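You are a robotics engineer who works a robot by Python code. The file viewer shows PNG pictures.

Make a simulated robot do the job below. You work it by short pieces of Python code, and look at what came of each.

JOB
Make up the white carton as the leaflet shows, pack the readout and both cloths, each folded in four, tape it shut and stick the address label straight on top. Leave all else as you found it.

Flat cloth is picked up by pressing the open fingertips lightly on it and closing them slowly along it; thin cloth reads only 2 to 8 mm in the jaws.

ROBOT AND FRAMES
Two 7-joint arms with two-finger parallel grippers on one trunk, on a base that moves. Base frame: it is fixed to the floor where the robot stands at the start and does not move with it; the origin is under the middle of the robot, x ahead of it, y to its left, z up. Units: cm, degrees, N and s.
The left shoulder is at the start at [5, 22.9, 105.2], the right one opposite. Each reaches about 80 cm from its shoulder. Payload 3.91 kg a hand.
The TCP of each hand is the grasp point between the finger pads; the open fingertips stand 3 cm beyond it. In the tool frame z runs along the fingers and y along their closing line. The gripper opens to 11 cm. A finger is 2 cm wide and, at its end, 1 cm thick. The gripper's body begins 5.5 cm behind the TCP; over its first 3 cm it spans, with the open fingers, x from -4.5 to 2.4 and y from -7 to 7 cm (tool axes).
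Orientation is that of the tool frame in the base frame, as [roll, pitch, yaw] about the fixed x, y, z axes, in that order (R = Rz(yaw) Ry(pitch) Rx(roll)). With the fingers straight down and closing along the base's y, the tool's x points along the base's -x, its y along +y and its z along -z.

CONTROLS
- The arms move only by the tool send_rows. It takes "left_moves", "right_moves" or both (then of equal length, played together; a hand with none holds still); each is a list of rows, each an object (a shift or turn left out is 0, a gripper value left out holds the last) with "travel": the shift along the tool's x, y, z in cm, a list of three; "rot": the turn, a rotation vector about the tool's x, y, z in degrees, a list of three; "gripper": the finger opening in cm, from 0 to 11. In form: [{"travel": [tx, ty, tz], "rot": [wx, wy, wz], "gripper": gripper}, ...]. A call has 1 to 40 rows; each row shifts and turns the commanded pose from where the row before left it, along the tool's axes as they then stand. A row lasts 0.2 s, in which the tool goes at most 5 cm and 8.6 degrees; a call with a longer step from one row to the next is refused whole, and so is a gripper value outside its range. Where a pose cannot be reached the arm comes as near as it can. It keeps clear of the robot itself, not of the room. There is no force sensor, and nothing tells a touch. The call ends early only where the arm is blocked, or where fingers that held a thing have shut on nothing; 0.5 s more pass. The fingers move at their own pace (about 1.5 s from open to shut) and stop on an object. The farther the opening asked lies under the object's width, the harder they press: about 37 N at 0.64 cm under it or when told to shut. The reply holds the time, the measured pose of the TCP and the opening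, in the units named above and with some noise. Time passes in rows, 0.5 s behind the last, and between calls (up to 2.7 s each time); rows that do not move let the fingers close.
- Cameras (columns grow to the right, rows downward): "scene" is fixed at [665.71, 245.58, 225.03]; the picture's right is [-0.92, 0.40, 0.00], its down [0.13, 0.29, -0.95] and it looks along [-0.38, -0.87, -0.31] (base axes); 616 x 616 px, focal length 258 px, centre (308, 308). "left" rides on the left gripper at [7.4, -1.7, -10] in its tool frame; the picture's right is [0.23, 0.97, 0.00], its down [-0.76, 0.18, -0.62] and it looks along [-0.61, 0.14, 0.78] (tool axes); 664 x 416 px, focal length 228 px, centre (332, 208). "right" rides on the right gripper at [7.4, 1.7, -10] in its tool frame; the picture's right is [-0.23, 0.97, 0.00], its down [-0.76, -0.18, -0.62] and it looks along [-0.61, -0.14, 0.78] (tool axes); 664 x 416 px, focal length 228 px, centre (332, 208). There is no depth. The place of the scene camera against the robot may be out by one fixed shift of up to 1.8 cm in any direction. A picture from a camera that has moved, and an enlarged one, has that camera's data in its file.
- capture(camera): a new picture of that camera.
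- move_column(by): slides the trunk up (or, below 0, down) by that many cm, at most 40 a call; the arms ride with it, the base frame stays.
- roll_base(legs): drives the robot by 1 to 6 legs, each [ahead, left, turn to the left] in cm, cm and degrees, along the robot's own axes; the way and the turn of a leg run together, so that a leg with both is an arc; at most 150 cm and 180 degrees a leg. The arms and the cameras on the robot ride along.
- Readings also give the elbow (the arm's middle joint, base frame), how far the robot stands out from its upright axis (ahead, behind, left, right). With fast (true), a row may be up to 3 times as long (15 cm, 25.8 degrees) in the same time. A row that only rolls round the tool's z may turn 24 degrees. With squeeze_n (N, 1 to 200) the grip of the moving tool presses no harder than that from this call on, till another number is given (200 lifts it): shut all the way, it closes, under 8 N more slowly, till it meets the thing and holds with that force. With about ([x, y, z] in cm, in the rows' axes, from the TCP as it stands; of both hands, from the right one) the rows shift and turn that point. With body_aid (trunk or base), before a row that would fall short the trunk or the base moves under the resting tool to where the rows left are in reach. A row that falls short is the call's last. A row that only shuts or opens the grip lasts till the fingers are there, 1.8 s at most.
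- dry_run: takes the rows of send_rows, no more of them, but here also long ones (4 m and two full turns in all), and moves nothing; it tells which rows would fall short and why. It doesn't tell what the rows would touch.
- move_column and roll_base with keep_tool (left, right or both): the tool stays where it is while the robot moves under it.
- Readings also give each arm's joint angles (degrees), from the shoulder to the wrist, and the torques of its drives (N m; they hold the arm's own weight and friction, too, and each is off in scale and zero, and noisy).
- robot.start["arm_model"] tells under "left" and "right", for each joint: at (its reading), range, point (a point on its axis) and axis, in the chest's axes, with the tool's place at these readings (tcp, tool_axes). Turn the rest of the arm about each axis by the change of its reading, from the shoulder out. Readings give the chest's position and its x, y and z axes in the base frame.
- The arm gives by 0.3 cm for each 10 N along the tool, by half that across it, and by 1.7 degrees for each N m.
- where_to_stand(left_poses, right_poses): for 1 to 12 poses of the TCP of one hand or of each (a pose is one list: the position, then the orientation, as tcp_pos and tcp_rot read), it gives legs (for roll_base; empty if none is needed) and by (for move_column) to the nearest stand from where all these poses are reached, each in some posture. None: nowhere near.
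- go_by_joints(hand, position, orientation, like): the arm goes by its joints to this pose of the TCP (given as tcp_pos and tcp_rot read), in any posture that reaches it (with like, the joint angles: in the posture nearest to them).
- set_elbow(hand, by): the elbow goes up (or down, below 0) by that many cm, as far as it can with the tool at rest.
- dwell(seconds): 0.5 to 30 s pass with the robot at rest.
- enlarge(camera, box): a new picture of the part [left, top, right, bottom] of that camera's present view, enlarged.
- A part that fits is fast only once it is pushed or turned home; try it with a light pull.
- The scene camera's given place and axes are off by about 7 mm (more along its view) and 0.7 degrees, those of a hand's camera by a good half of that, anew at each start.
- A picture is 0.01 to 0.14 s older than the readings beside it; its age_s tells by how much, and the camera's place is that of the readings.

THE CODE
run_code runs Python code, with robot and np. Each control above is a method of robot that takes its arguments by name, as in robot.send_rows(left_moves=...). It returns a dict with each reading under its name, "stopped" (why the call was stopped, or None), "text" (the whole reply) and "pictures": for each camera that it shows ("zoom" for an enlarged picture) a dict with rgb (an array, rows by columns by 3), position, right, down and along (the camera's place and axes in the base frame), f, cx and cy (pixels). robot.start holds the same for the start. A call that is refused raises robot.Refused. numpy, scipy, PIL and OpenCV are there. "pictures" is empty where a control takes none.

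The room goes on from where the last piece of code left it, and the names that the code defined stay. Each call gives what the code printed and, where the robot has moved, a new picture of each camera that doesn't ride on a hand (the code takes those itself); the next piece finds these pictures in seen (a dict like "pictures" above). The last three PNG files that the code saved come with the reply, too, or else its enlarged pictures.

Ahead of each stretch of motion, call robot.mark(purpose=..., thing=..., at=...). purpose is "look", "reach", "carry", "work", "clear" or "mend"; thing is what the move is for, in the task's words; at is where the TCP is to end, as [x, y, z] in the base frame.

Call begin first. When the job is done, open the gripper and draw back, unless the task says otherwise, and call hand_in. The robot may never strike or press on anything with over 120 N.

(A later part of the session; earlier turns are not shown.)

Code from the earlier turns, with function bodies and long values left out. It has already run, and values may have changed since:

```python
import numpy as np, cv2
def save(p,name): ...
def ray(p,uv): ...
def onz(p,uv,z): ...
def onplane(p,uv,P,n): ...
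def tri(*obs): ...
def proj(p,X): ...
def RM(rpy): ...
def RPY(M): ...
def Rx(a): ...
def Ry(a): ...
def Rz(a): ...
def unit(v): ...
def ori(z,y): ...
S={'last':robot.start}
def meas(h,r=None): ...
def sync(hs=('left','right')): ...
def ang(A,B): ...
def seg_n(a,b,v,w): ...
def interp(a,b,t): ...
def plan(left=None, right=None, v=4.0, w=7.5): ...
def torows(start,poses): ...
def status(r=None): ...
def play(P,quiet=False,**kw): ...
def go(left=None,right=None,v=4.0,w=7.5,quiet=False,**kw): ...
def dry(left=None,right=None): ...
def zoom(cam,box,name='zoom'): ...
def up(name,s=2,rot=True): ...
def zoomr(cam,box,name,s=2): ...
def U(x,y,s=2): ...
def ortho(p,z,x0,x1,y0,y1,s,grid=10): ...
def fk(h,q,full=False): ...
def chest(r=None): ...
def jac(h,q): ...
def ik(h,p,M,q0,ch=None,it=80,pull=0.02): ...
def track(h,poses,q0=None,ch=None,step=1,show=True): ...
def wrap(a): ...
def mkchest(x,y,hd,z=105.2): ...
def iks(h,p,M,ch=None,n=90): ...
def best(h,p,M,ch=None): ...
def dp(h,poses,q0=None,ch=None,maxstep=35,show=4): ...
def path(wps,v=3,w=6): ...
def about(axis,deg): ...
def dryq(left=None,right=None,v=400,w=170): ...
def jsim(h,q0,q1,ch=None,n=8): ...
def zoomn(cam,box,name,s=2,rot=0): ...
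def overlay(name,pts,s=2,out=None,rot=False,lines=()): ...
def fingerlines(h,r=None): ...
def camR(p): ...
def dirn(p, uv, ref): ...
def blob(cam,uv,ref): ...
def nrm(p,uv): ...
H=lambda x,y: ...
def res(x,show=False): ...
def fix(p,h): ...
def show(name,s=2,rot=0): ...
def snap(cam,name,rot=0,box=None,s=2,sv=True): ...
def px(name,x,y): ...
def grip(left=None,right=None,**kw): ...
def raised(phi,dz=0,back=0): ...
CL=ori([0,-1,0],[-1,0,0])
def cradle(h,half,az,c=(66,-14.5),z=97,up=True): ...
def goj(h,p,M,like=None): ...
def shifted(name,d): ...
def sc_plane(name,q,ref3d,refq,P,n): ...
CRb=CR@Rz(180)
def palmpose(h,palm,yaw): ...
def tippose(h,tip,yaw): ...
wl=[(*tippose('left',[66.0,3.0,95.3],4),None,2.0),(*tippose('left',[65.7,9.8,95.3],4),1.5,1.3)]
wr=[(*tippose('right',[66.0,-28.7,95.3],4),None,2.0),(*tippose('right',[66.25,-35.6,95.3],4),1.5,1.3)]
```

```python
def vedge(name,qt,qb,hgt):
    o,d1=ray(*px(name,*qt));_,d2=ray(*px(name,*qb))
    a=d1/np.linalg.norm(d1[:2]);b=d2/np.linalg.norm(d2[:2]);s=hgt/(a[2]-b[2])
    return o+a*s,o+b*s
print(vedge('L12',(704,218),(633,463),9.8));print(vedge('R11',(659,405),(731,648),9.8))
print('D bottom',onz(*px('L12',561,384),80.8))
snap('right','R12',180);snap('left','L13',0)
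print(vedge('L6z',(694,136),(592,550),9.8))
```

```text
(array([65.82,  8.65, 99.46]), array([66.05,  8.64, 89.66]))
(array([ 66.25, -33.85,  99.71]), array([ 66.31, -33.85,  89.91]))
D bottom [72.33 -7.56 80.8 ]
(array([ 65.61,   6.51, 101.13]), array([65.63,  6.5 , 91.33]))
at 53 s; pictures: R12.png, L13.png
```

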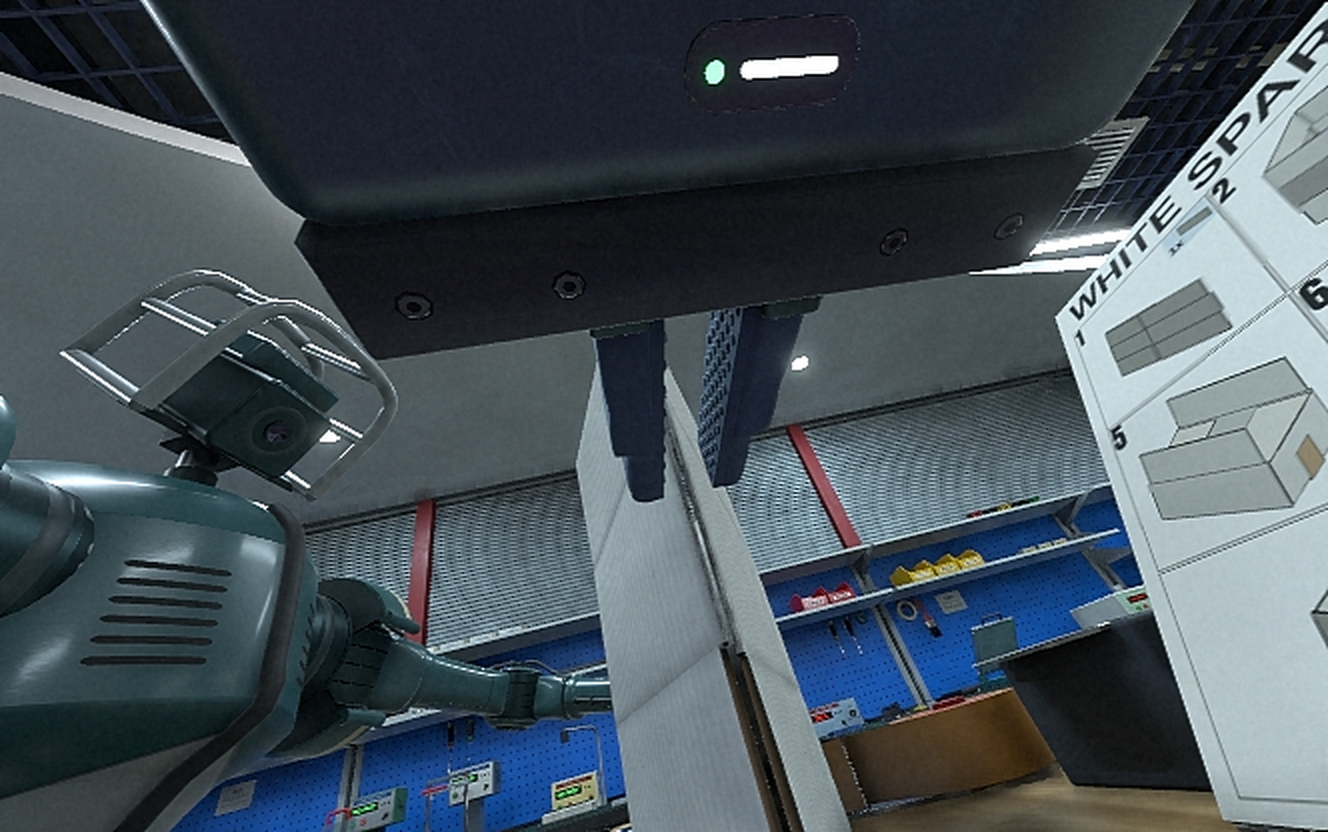

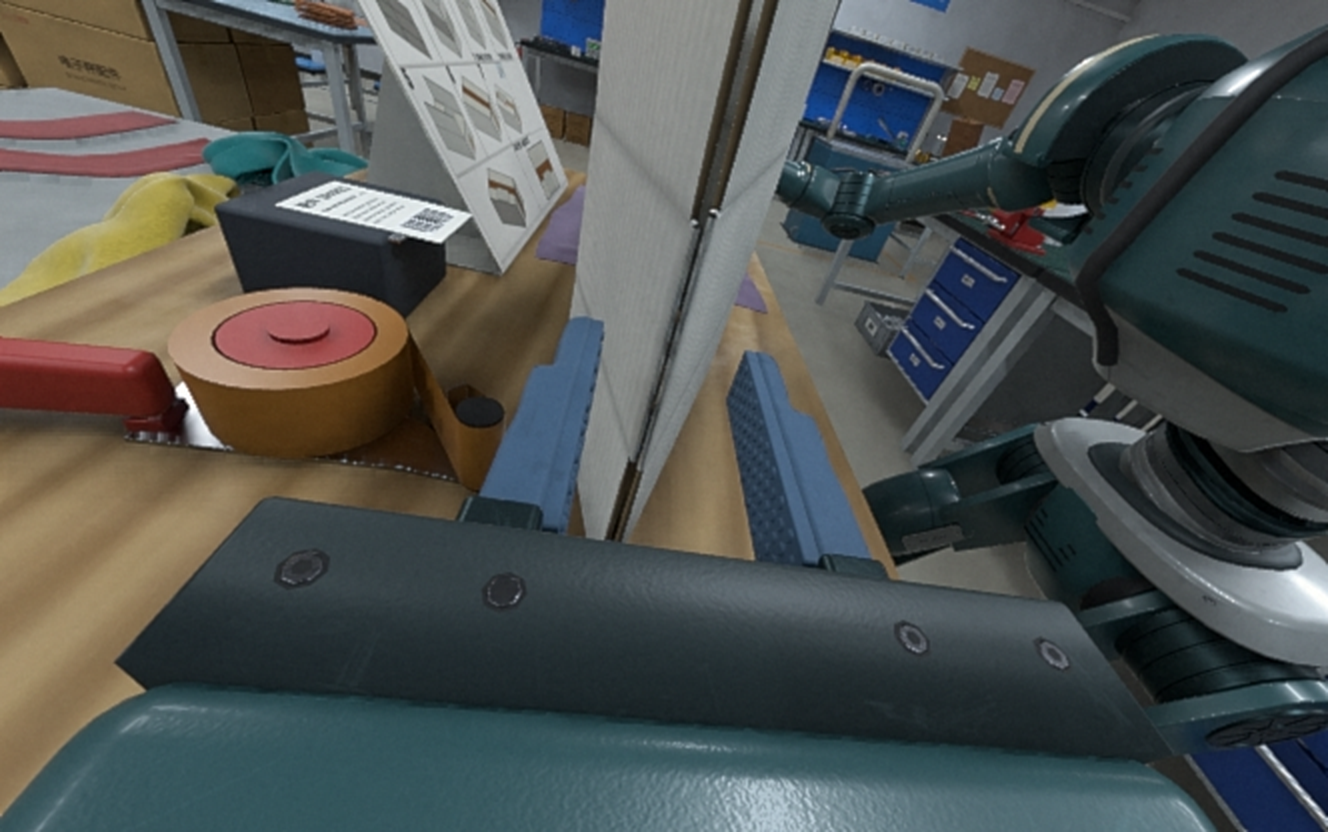

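```python
print('label near-left',tri(px('L5',813,571),px('L11',358,317),px('L12',442,243),px('L7',386,295)))
print('label near-right',tri(px('L5',896,582),px('L11',411,268),px('L12',472,215),px('L7',421,254)))
print('label far-left',tri(px('L5',807,475),px('L11',124,270),px('L12',275,205),px('L7',186,259)))
print('label far-right',tri(px('L11',229,227),px('L12',332,182),px('L7',259,222)))
print('block',onz(*px('L5',779,569),80.8),onz(*px('L5',895,588),80.8))
print('leaflet',onz(*px('L5',922,632),80.8),onz(*px('L12',500,275),80.8),'top',tri(px('R11',1056,317),px('R9',1093,262),px('R8',1025,355)))
```

```text
label near-left (array([ 83.44, -12.35,  87.85]), [0.2, 0.06, 0.11, 0.08])
label near-right (array([ 84.26, -20.11,  87.76]), [0.12, 0.09, 0.11, 0.06])
label far-left (array([ 95.19, -11.71,  87.92]), [0.06, 0.07, 0.06, 0.05])
label far-right (array([ 95.79, -19.3 ,  87.94]), [0.05, 0.04, 0.06])
block [ 86.9  -10.36  80.8 ] [ 87.59 -22.99  80.8 ]
leaflet [ 83.33 -25.13  80.8 ] [ 83.08 -24.23  80.8 ] top (array([ 96.63, -25.43, 106.49]), [0.09, 0.08, 0.13])
at 53 s; pictures: none, as the robot has not moved
```

```python
BL,BW=26.1,18.1
def diag(th): return np.sqrt(BL**2+BW**2+2*BL*BW*np.cos(np.radians(th)))
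def pushpose(th,c,az,extra=0,s=1.6):
    t=np.radians(th/2);dep=s*np.cos(t)-0.37*np.sin(t)-extra;dl=np.degrees(np.arctan(0.181*np.tan(t)));g=2*(s*np.sin(t)+0.37*np.cos(t))-0.16
    out=[]
    for h,sg in(('left',1),('right',-1)):
        corner=np.array([c[0],c[1],95.0])+sg*diag(th)/2*(Rz(az)@[0,1,0])
        M=Rz(az+dl)@(CL if h=='left' else CRb)
        out.append((corner+(dep-3)*M[:,2],M,g))
    return out
c0=(66.1,-12.6)
seq=[pushpose(32.5,c0,0.45),pushpose(50,(65.9,-13),-1),pushpose(70,(65.2,-14),-6),pushpose(90,(64,-15.3),-14)]
seq2=[pushpose(101,(63.4,-15.8),-17),pushpose(112,(63,-16),-20)]
dryq([s[0] for s in seq+seq2],[s[1] for s in seq+seq2])
robot.mark(purpose='work',thing='white carton: square it',at=[float(x) for x in seq2[-1][1][0]])
wl=[(None,None,1.5)]+[s[0]+(0.8,) for s in seq];wr=[(None,None,1.5)]+[s[1]+(0.8,) for s in seq]
go(wl,wr,squeeze_n=200)
snap('right','R13',180);snap('left','L14',0)
```

```text
DRY: every row is in reach
left [67.98  2.22 94.93] [156.1 -89.9 -69.5] open 2.75 | off cmd [-0.   -0.01 -0.07] 0.4 | q [73.5, 56.1, -84.5, 84.6, -4.3, 65.1, -99.9] elbow [42.2, 33.61, 99.99]
right [ 59.97 -32.88  95.02] [  95.9   89.8 -178.2] open 2.64 | off cmd [-0.05 -0.05  0.02] 0.4 | q [17.1, 56.6, -15.5, 108.4, 143.4, -62.2, -74.6] elbow [31.11, -62.39, 89.01]
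t 58.3 base [18.7, -13.77, -0.1] chest [19.07, -13.97, 105.21] stopped None
at 58 s; pictures: scene, R13.png, L14.png
```

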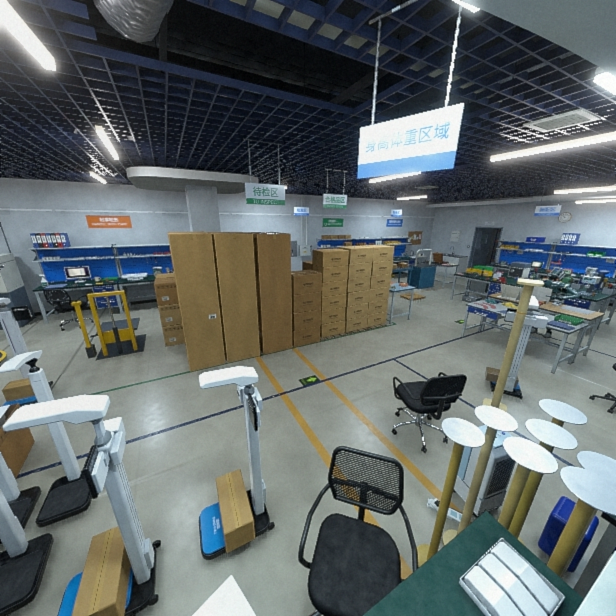

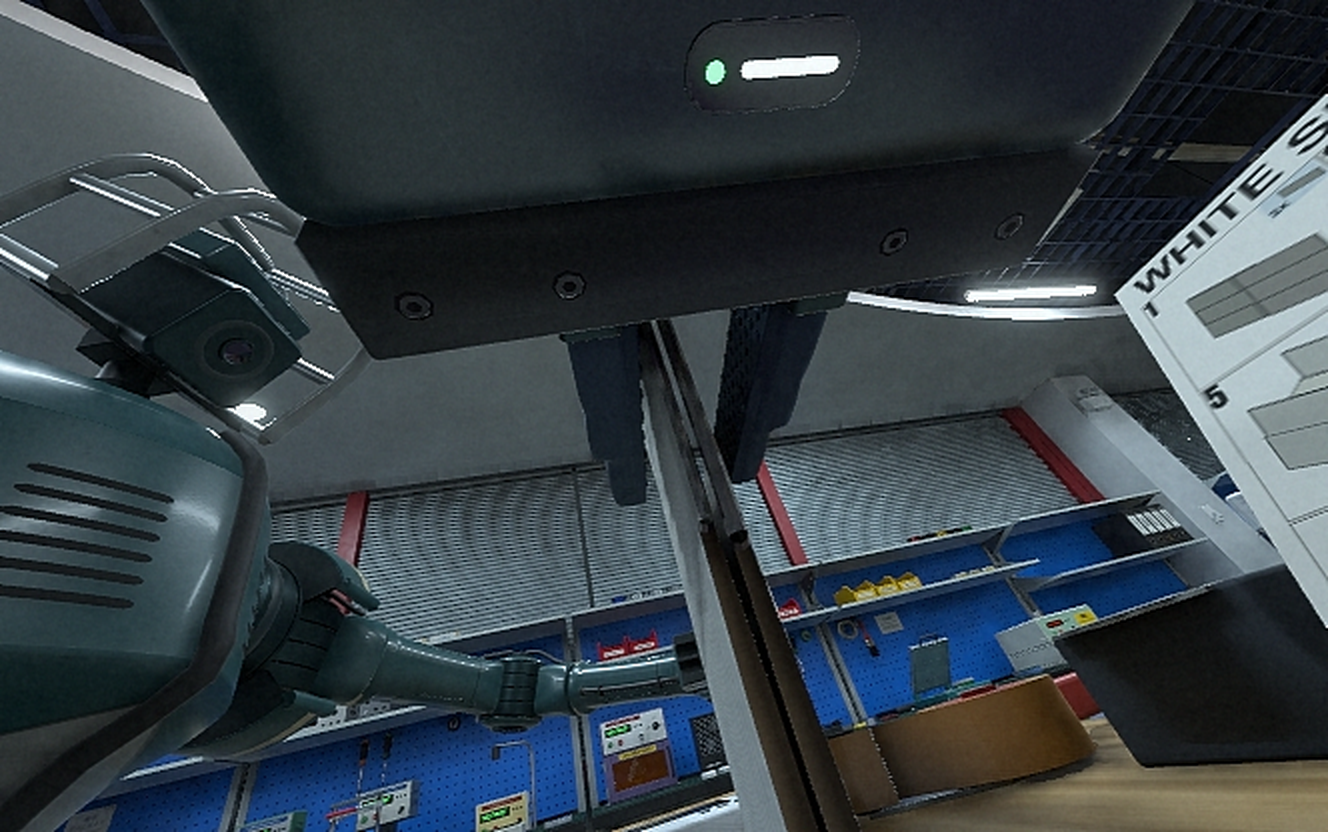

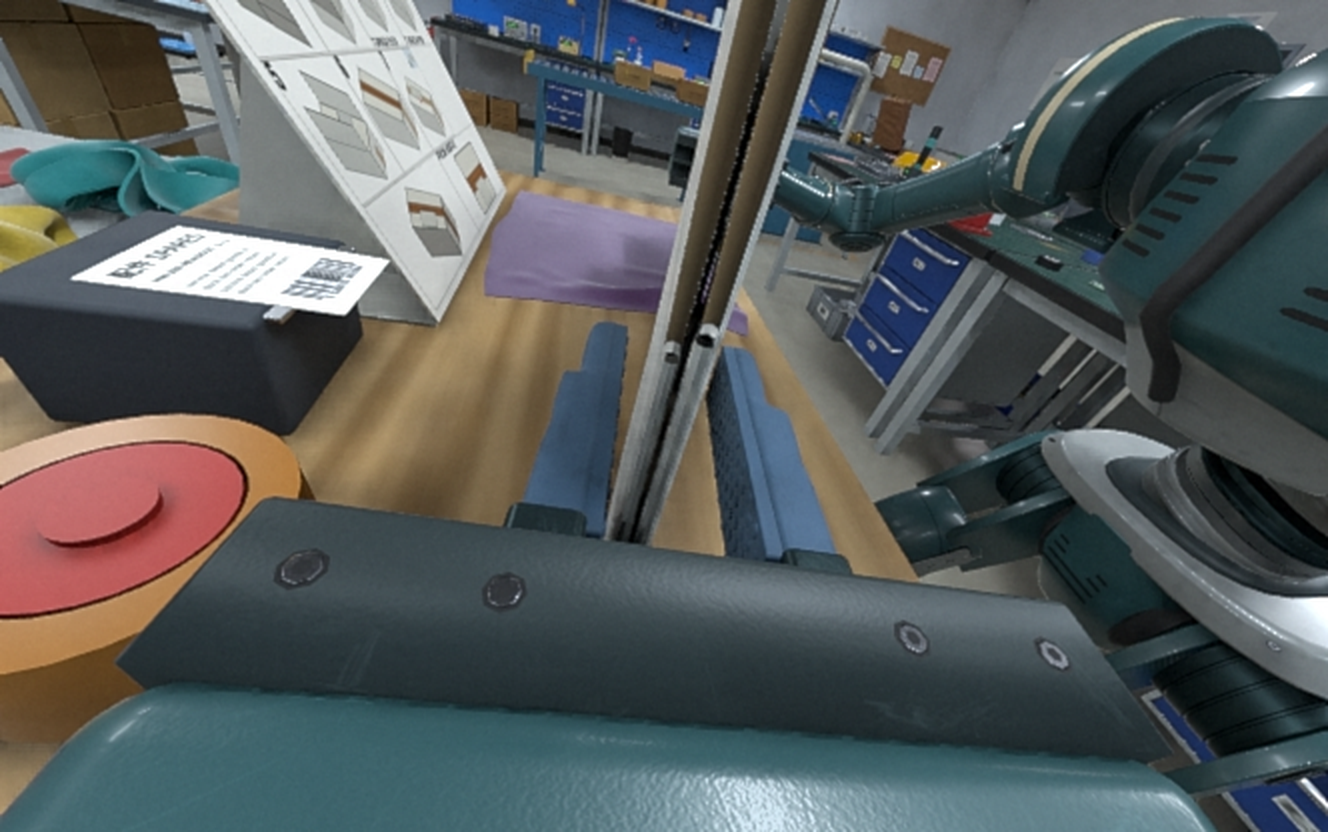

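```python
A=onz(*px('L14',690,343),99.55);C=onz(*px('R13',724,530),89.85);print(A,C,np.linalg.norm((A-C)[:2]),np.degrees(np.arctan2(-(A-C)[0],(A-C)[1])))
print(onz(*px('L14',628,535),89.8))
print('cloth corners',onz(*px('L14',485,295),80.9),onz(*px('L14',749,335),80.9),'before',onz(*px('L11',478,298),80.9),onz(*px('L7',495,285),80.9),onz(*px('L7',745,335),80.9))
```

```text
[69.16  6.14 99.55] [ 58.89 -36.25  89.85] 43.61672178799853 -13.617989577890816
[68.31  1.94 89.8 ]
cloth corners [ 80.72 -30.99  80.9 ] [ 53.46 -32.25  80.9 ] before [ 83.92 -30.71  80.9 ] [ 81.56 -31.34  80.9 ] [ 52.38 -31.81  80.9 ]
at 58 s; pictures: none, as the robot has not moved
```

```python
cc=(A+C)/2;cc[2]=95.3
def palms(D,c,az,dl):
    u=Rz(az)@[0,1,0];c=np.array([c[0],c[1],95.3])
    return palmpose('left',c+u*D/2,az+dl),palmpose('right',c-u*D/2,az+dl)
s1=palms(45.6,cc,-13.6,5);s2=palms(43.6,cc,-13.6,4);s3=palms(42.2,cc,-13.6,4);s4=palms(39.0,cc+[0,0.5,0],-14,5.5)
robot.mark(purpose='mend',thing='white carton: press it open again',at=[float(x) for x in s4[1][0]])
wl=[(*s1[0],11.0,0.15),(*s2[0],None,0.3),(*s3[0],None,0.15),(*s4[0],None,0.35)]
wr=[(*s1[1],11.0,0.15),(*s2[1],None,0.3),(*s3[1],None,0.15),(*s4[1],None,0.35)]
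go(wl,wr)
snap('right','R14',180);snap('left','L15',0)
```

```text
left [68.01 -0.97 95.16] [ 61.2 -89.9  20. ] open 10.98 | off cmd [ 0.08  0.1  -0.14] 0.3 | q [74.8, 50.4, -85.4, 81.7, -5.0, 67.6, -99.1] elbow [44.61, 31.61, 99.9]
right [ 60.02 -28.17  95.29] [ 29.8  89.5 111.2] open 11.0 | off cmd [-0.1  -0.14 -0.01] 0.5 | q [18.2, 53.7, -19.7, 115.3, 136.0, -50.0, -69.3] elbow [31.8, -61.41, 88.0]
t 63.7 base [18.7, -13.77, -0.1] chest [19.07, -13.97, 105.33] stopped None
at 64 s; pictures: scene, R14.png, L15.png
```

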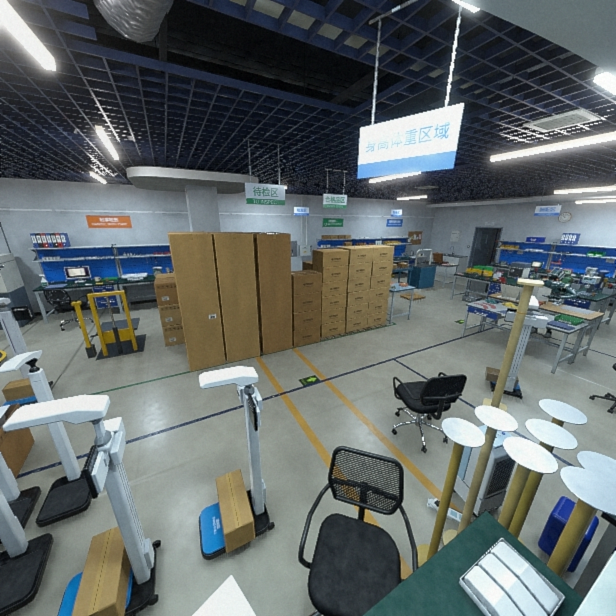

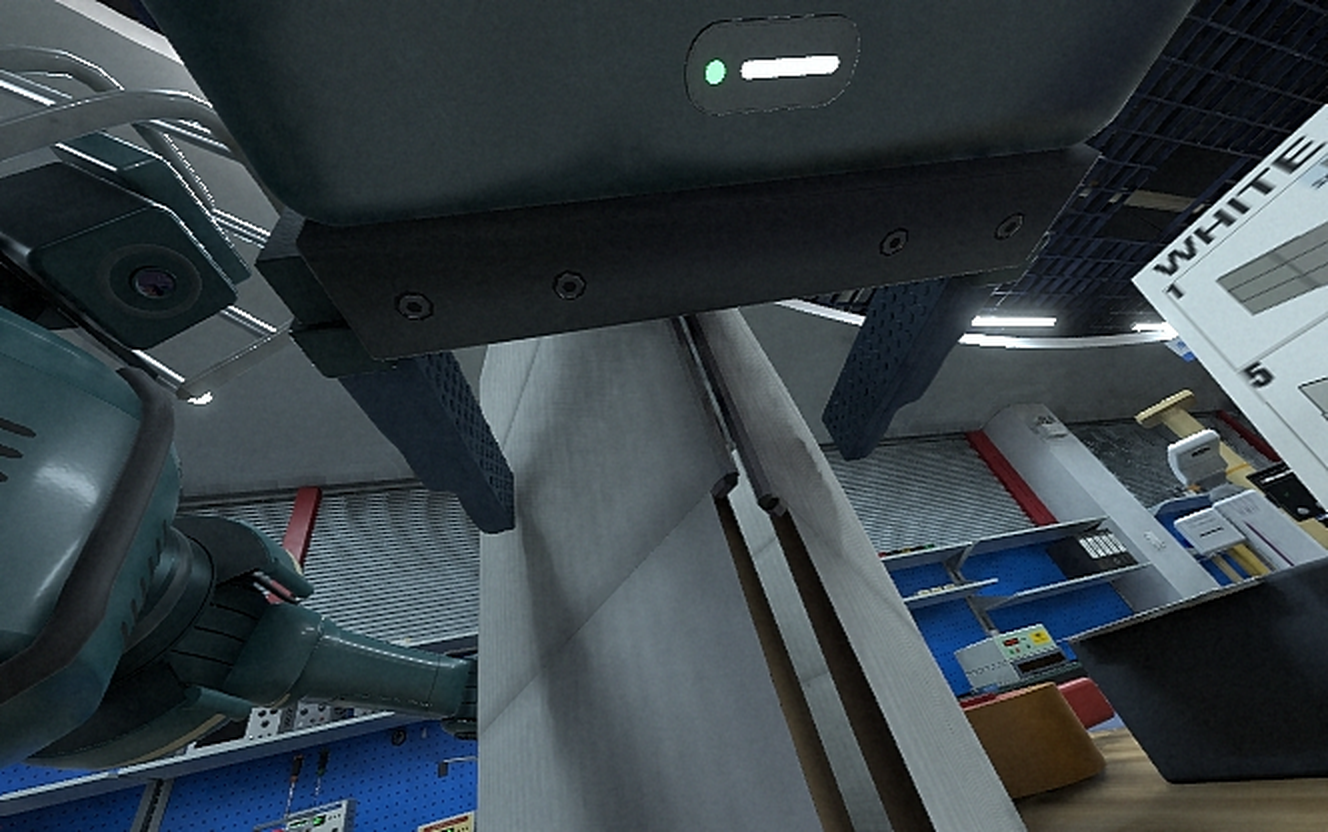

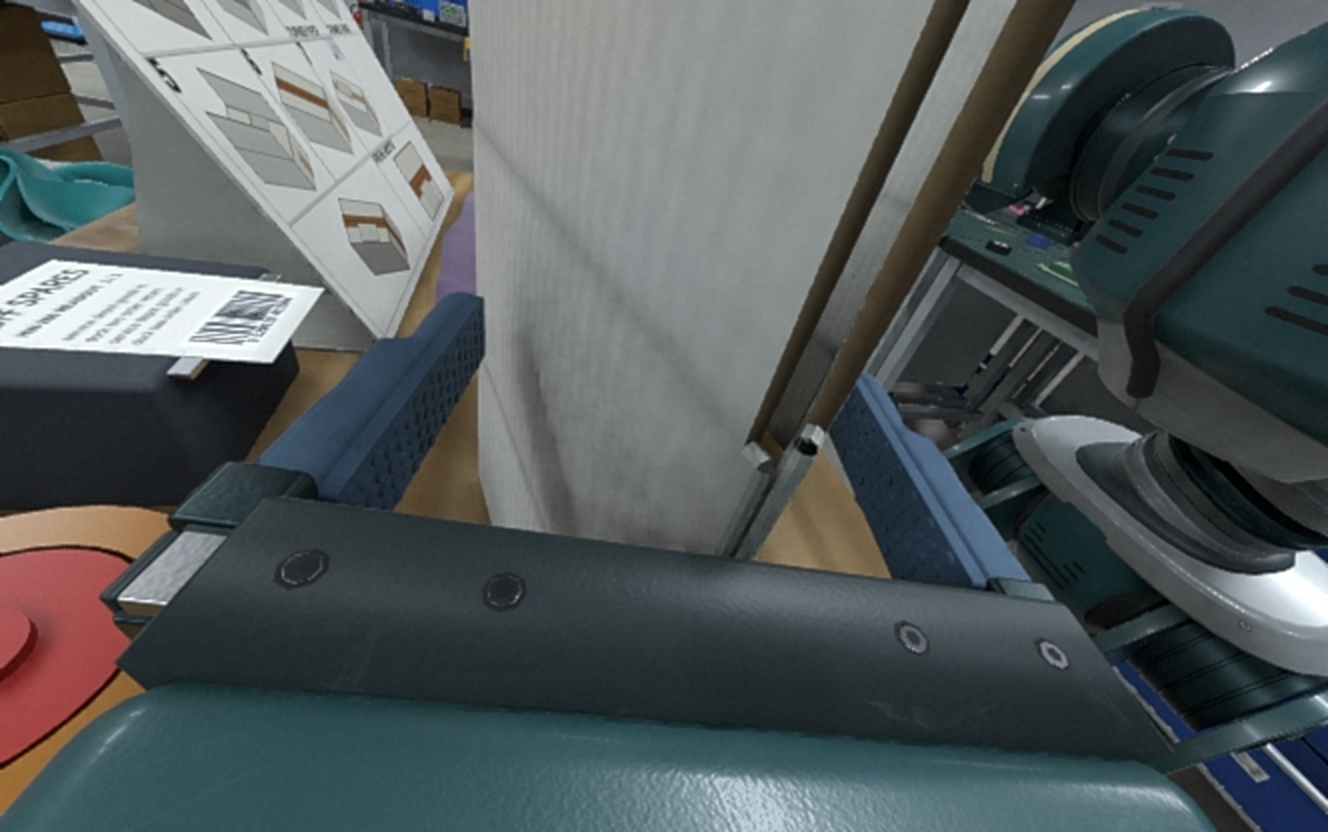

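```python
ML2=ori([0,-1,0],[0,0,1]);print(ML2[:,0])
MR2=ori([0,1,0],[0,0,1]);print(MR2[:,0])
cc=cc+[0,0.5,0];cc[2]=94.8
def ends(D,c,az,ML=None,MR=None):
    u=Rz(az)@[0,1,0];c=np.array([c[0],c[1],94.8])
    return (c+u*(D/2+3),Rz(az)@(ML2 if ML is None else ML)),(c-u*(D/2+3),Rz(az)@(MR2 if MR is None else MR))
e1=ends(45.0,cc,-14,CL,CRb);e2=ends(45.6,cc,-14)
wl=[(*e1[0],None,2.0),(*e2[0],6.0)];wr=[(*e1[1],None,2.0),(*e2[1],6.0)]
more=[ends(31.8,(64,-15.3),-17),ends(25.8,(63,-16),-20)]
dryq(wl+[(*m[0],None) for m in more],wr+[(*m[1],None) for m in more])
```

```text
[ 1.  0. -0.]
[-1.  0.  0.]
DRY: every row is in reach
at 64 s; pictures: scene
```

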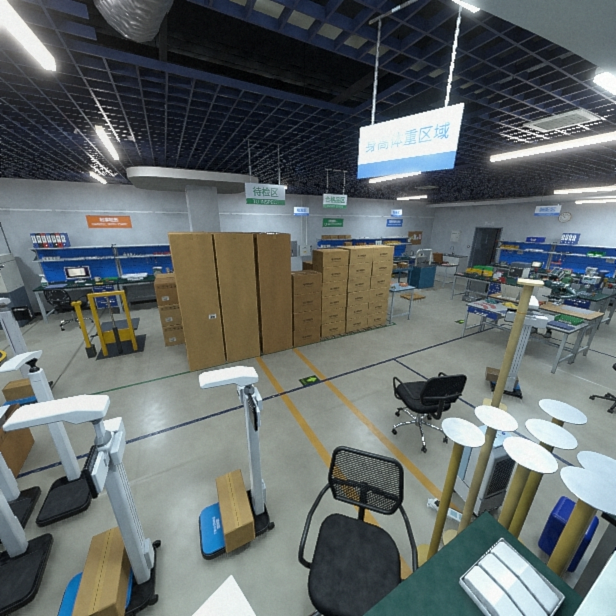

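```python
robot.mark(purpose='work',thing='white carton: square it',at=[float(x) for x in more[-1][1][0]])
go(wl,wr,w=8.4)
snap('right','R15',270,s=1.5);snap('left','L16',270,s=1.5)
```

```text
left [70.29 10.42 94.78] [ 90.2   0.4 -13.8] open 6.01 | off cmd [ 0.03 -0.06 -0.02] 0.5 | q [85.3, 48.4, -103.6, 57.0, 5.0, 95.7, -15.7] elbow [45.89, 30.89, 102.9]
right [ 57.73 -39.59  94.78] [ 90.1   0.1 165.9] open 5.96 | off cmd [-0.05 -0.   -0.02] 0.2 | q [-7.1, 57.8, 10.6, 112.2, 143.6, -63.0, 15.0] elbow [24.1, -63.3, 88.8]
t 67.7 base [18.7, -13.77, -0.1] chest [19.09, -13.98, 105.15] stopped None
at 68 s; pictures: scene, R15.png, L16.png
```

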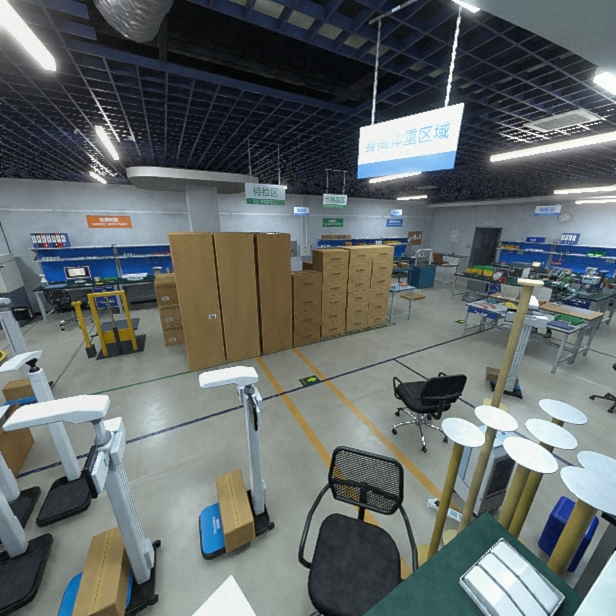

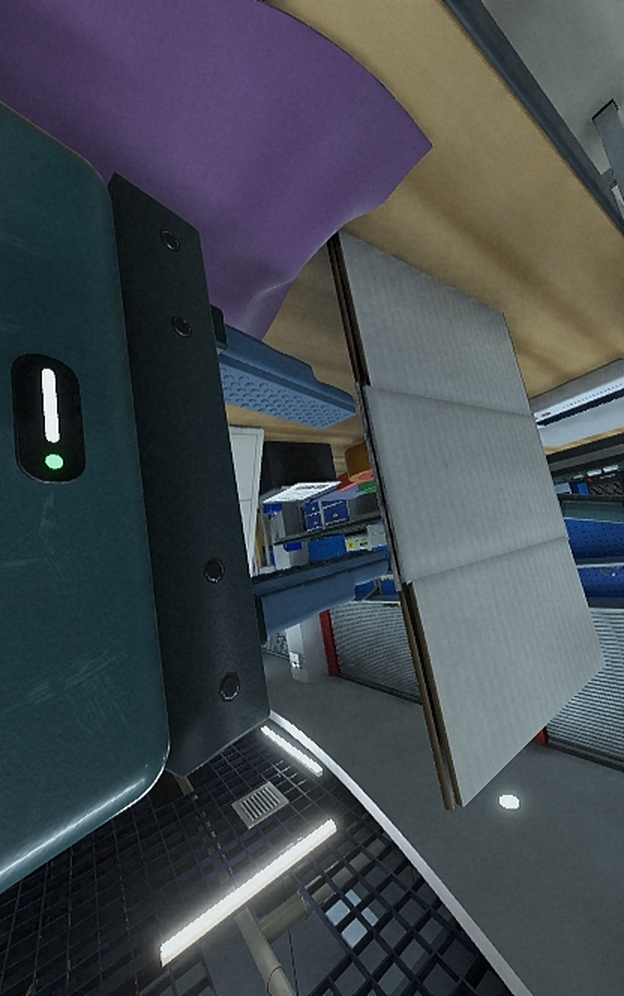

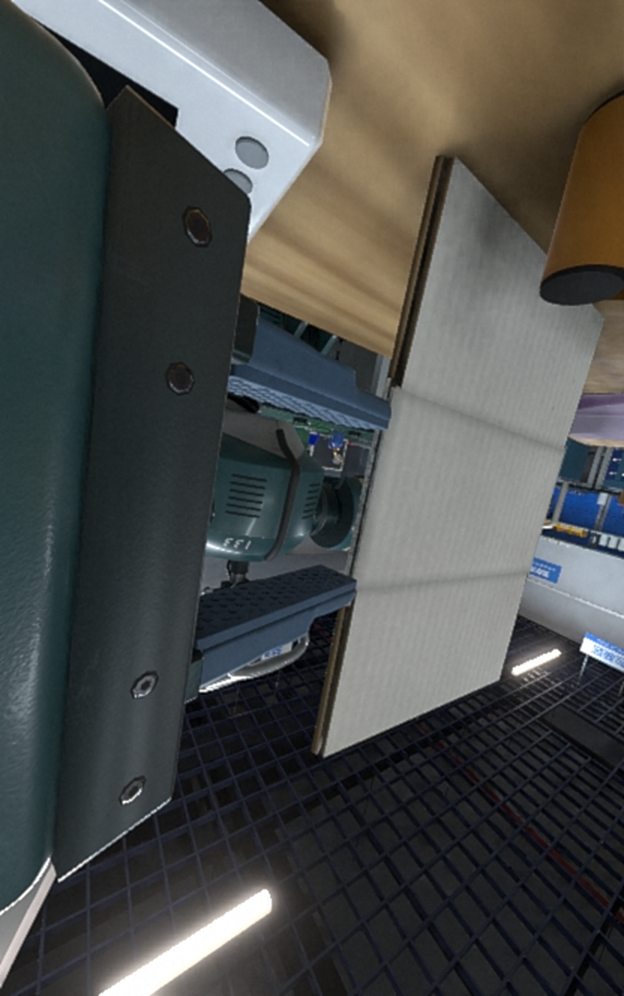

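```python
print('R',vedge('R15',(452,808),(335,236),28.0),vedge('R15',(402,588),(362,383),9.8))
print('L',vedge('L16',(319,755),(446,156),28.0),onz(*px('L16',397,385),89.8))
print('B',vedge('R15',(603,667),(502,312),28.0),'D',vedge('L16',(500,678),(603,316),28.0))
for h in('left','right'):
    p,M=meas(h);print(h,'tip',p+3*M[:,2])
```

```text
R (array([ 58.22, -34.71, 109.04]), array([ 58.18, -34.67,  81.04])) (array([ 57.92, -35.37,  99.66]), array([ 57.85, -35.32,  89.86]))
L (array([ 68.97,   5.64, 108.37]), array([69.1 ,  5.53, 80.37])) [70.01  6.67 89.8 ]
B (array([ 56.9 , -17.22, 108.97]), array([ 57.06, -17.27,  80.97])) D (array([ 70.36, -12.25, 108.34]), array([ 70.46, -12.28,  80.34]))
left tip [69.57  7.51 94.77]
right tip [ 58.46 -36.68  94.77]
at 68 s; pictures: none, as the robot has not moved
```

```python
def Df(th): return diag(th)+0.74*np.sin(np.radians(th/2))
st=[ends(44.2,(63.6,-14.6),-15.1),ends(41.5,(63.6,-14.6),-15.1),ends(Df(70),(63.6,-15),-16)]
go([(*s[0],None,v) for s,v in zip(st,(0.8,0.5,0.6))],[(*s[1],None,v) for s,v in zip(st,(0.8,0.5,0.6))])
snap('right','R16',90,s=1.5);snap('left','L17',90,s=1.5)
```

```text
left [69.55  5.63 94.75] [ 89.9   0.3 -15.7] open 5.98 | off cmd [ 0.03  0.   -0.05] 0.4 | q [87.6, 46.9, -106.1, 64.3, 6.8, 89.1, -16.5] elbow [46.61, 30.3, 103.21]
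right [ 57.6  -35.72  94.8 ] [ 89.7  -0.1 164.1] open 5.96 | off cmd [-0.08 -0.09  0.  ] 0.3 | q [-5.5, 57.0, 6.5, 118.7, 139.7, -54.2, 18.5] elbow [24.51, -63.01, 87.89]
t 70.2 base [18.7, -13.77, -0.1] chest [19.07, -13.98, 104.67] stopped None
at 70 s; pictures: scene, R16.png, L17.png
```

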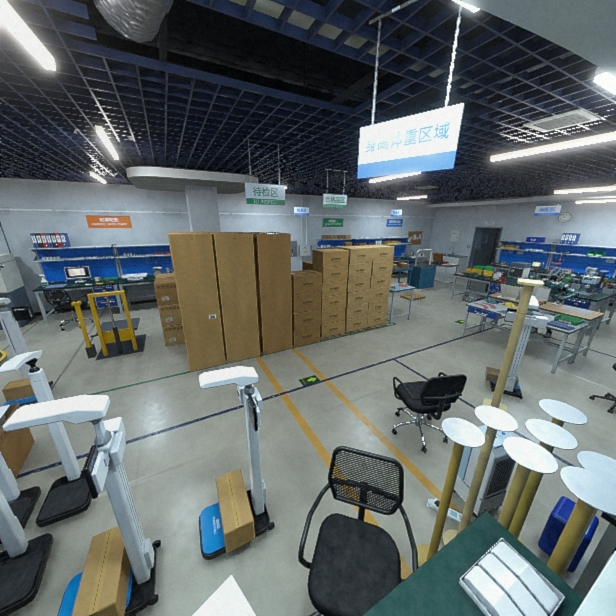

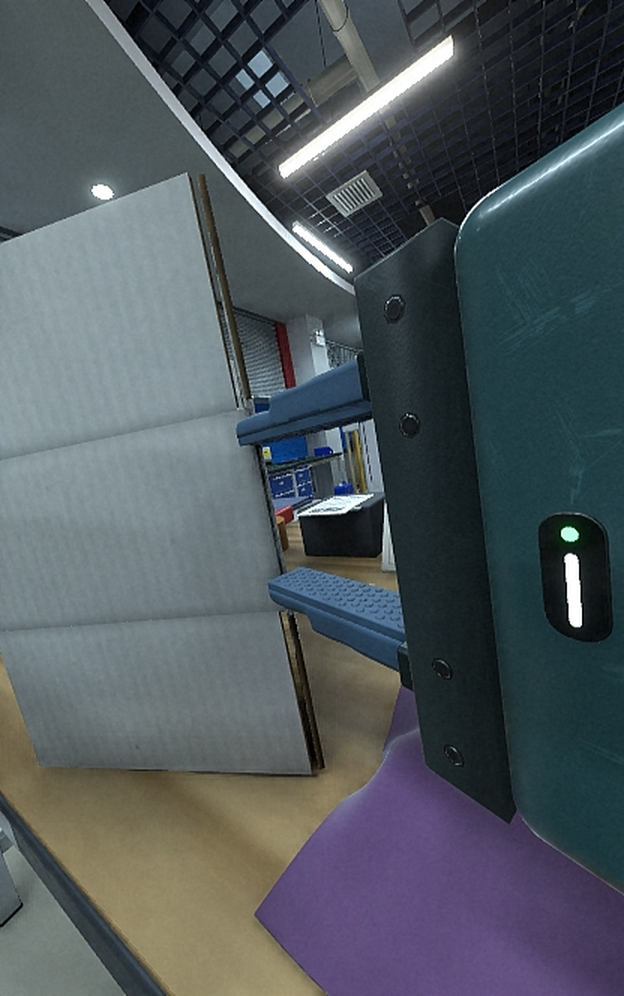

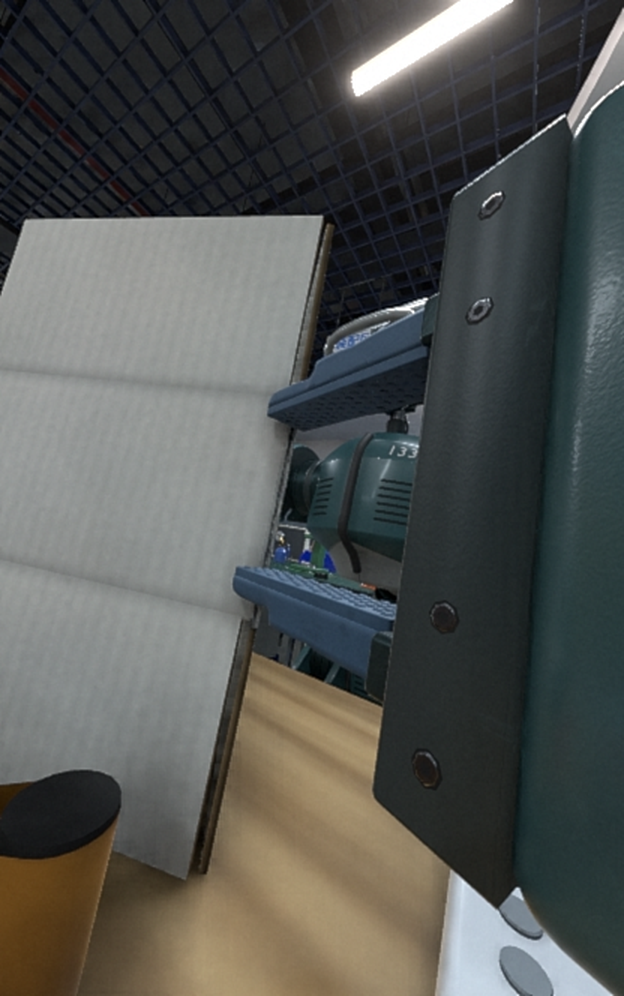

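```python
st=[ends(Df(90),(63.3,-15.6),-18),ends(Df(111),(62.8,-16),-20)]
go([(*s[0],None,0.7) for s in st],[(*s[1],None,0.7) for s in st])
snap('right','R17',90,s=1.5);snap('left','L18',90,s=1.5);snap('scene','S5',0,box=[515,275,570,320],s=1.5)
```

```text
left [68.4  -0.75 94.73] [ 89.9   0.3 -19.9] open 6.01 | off cmd [ 0.04 -0.02 -0.07] 0.3 | q [87.0, 42.2, -104.3, 69.4, 5.8, 83.3, -15.9] elbow [48.2, 28.39, 102.9]
right [ 57.11 -31.37  94.81] [ 89.8   0.  160.3] open 5.94 | off cmd [-0.13 -0.1   0.01] 0.4 | q [-4.5, 57.0, 0.4, 126.7, 132.4, -41.5, 23.4] elbow [24.8, -62.89, 87.7]
t 72.6 base [18.7, -13.77, -0.1] chest [19.07, -13.98, 104.68] stopped None
at 73 s; pictures: scene, R17.png, L18.png, S5.png
```

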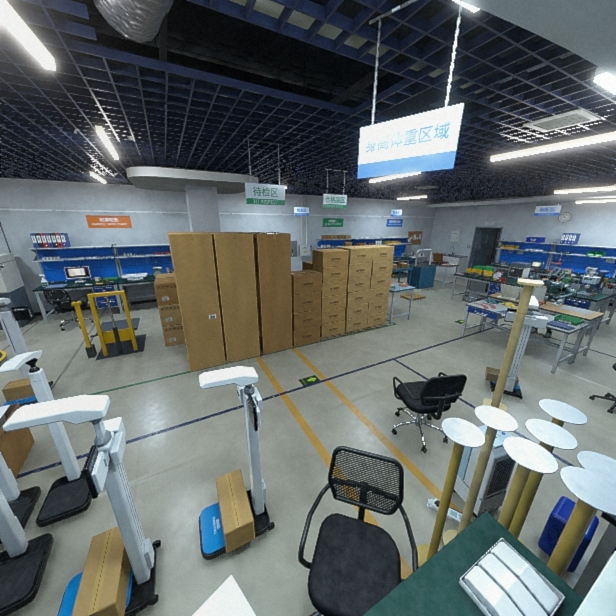

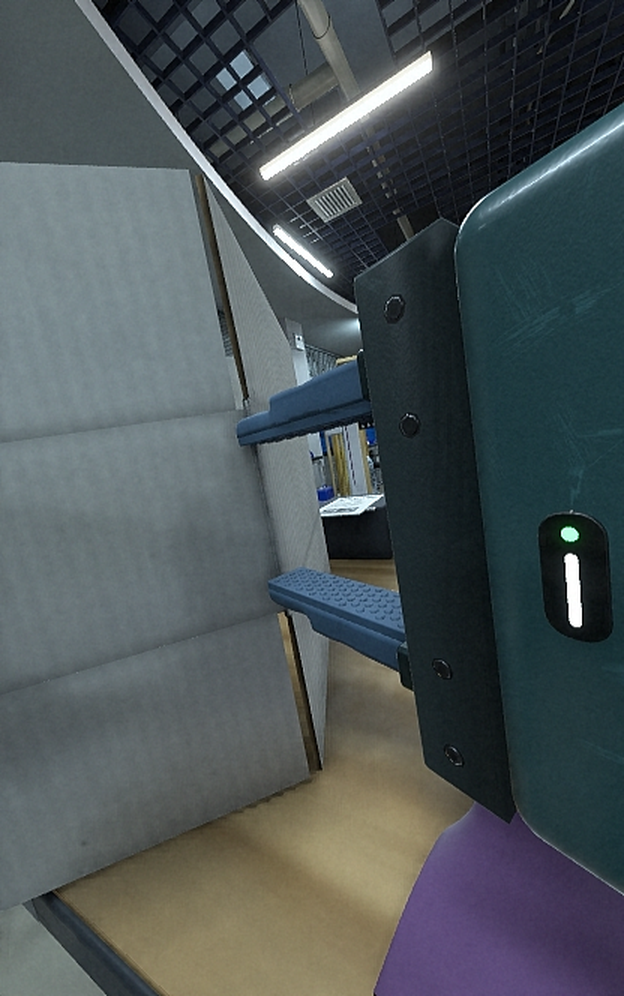

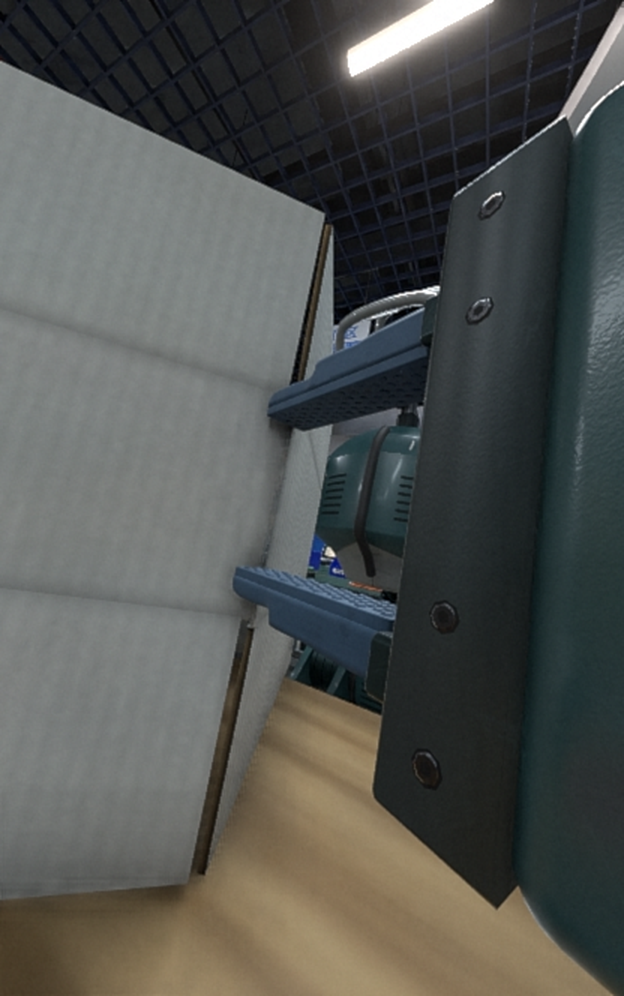

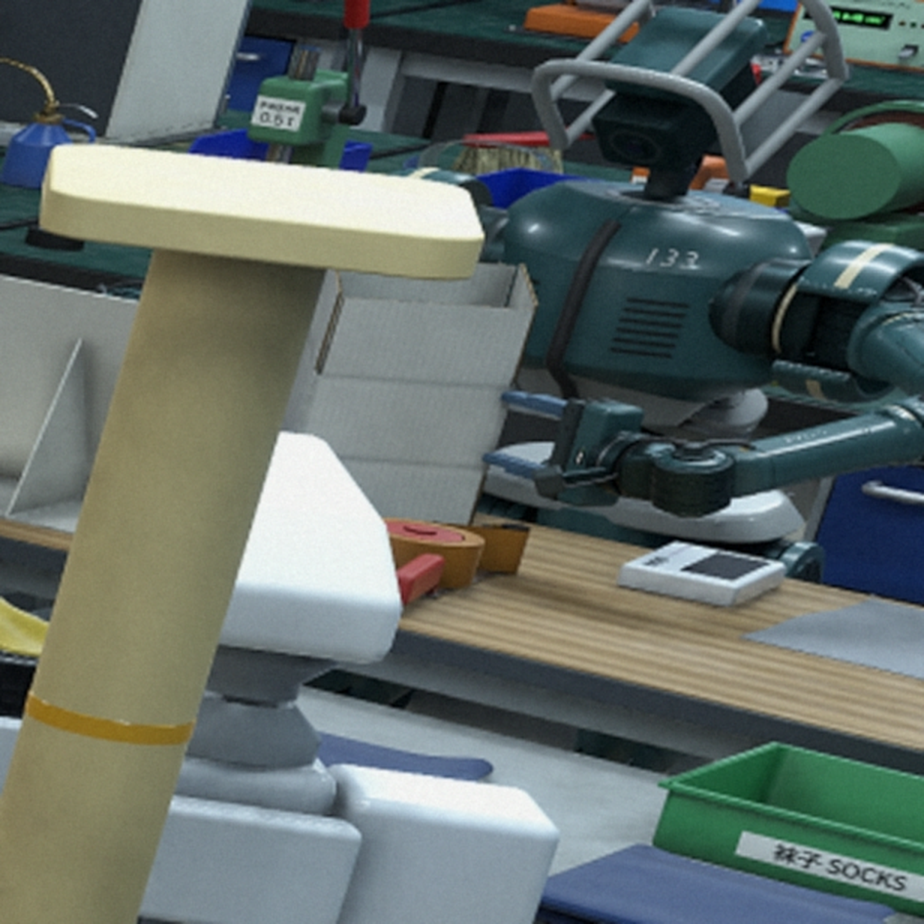

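```python
st=[ends(Df(100),(63.9,-16),-21),ends(Df(80),(64.0,-16),-21)]
go([(*s[0],None,0.5) for s in st],[(*s[1],None,0.5) for s in st])
snap('right','R18',90,s=1.5);snap('left','L19',90,s=1.5)
```

```text
left [71.34  2.93 94.74] [ 89.9   0.3 -20.8] open 6.01 | off cmd [ 0.04 -0.08 -0.06] 0.4 | q [85.5, 37.8, -103.2, 53.7, 5.3, 95.3, -14.7] elbow [49.61, 26.5, 102.2]
right [ 56.63 -35.1   94.77] [ 89.8   0.  159.2] open 5.96 | off cmd [-0.07 -0.09 -0.03] 0.3 | q [-12.5, 56.2, 11.3, 124.5, 136.1, -47.7, 20.7] elbow [22.4, -62.8, 87.69]
t 75.1 base [18.7, -13.77, -0.1] chest [19.07, -13.98, 104.68] stopped None
at 75 s; pictures: scene, R18.png, L19.png
```

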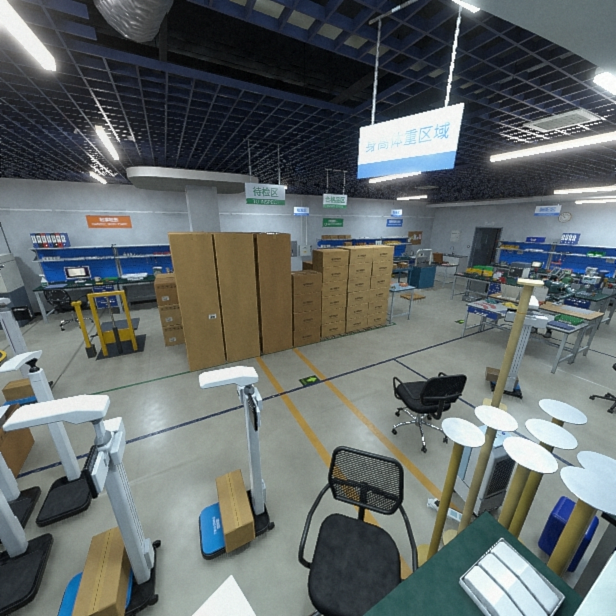

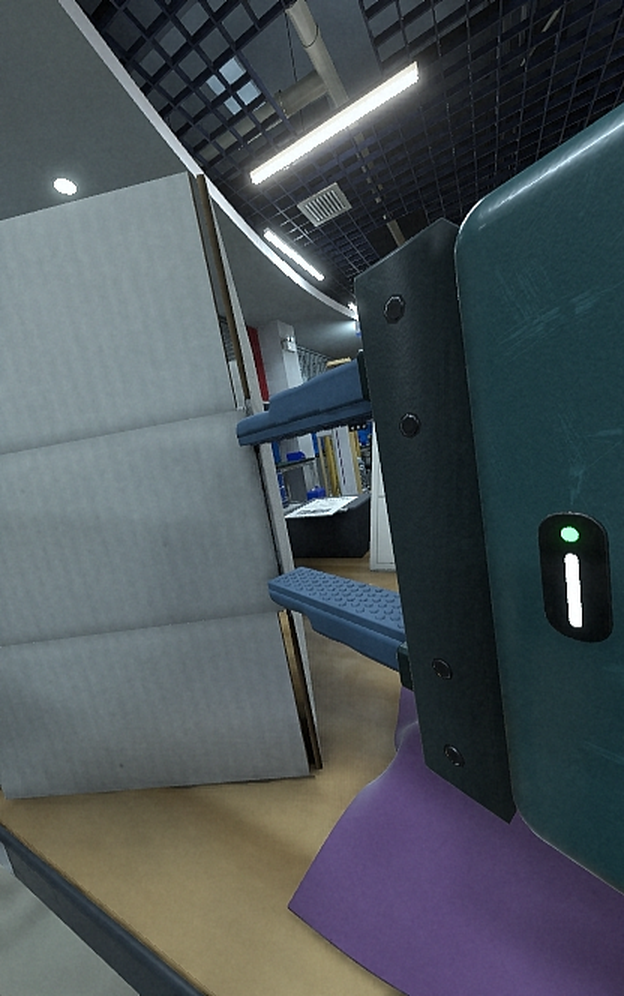

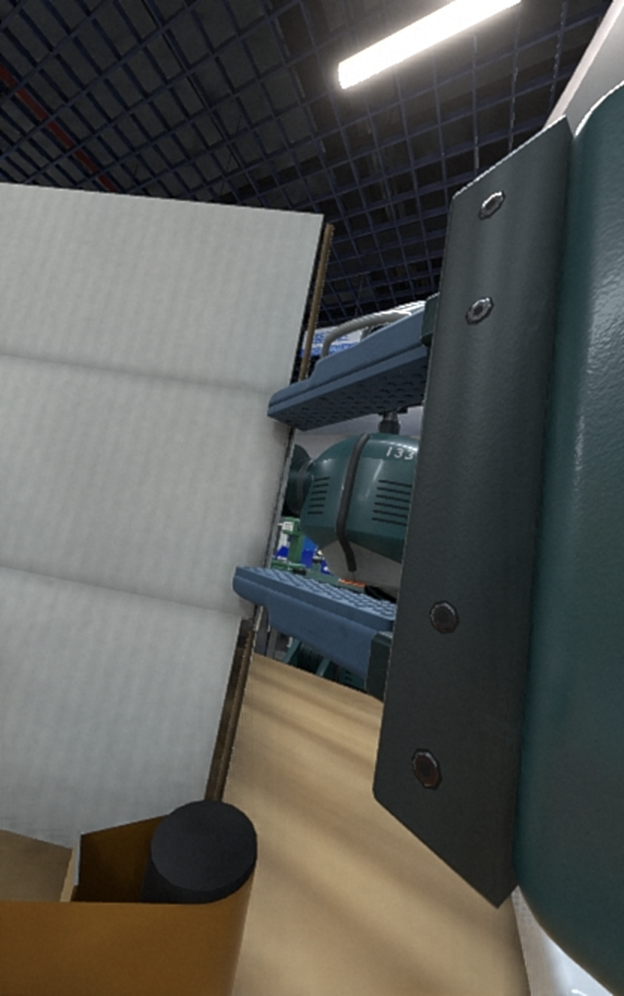

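```python
st=[ends(Df(58),(63.8,-15.5),-20)]
go([(*s[0],None,0.5) for s in st],[(*s[1],None,0.5) for s in st])
snap('right','R19',90,s=1.5);snap('left','L20',90,s=1.5)
```

```text
left [71.61  5.68 94.75] [ 90.    0.4 -19.7] open 6.01 | off cmd [ 0.08 -0.06 -0.05] 0.5 | q [86.4, 39.1, -105.7, 50.9, 7.0, 98.6, -15.4] elbow [49.2, 27.1, 102.48]
right [ 56.01 -36.84  94.78] [ 89.9   0.2 160.1] open 5.96 | off cmd [-0.06 -0.1  -0.02] 0.2 | q [-15.9, 56.3, 15.9, 123.0, 139.0, -51.9, 18.6] elbow [21.4, -62.89, 88.0]
t 76.7 base [18.7, -13.77, -0.1] chest [19.07, -13.98, 104.67] stopped None
at 77 s; pictures: scene, R19.png, L20.png
```

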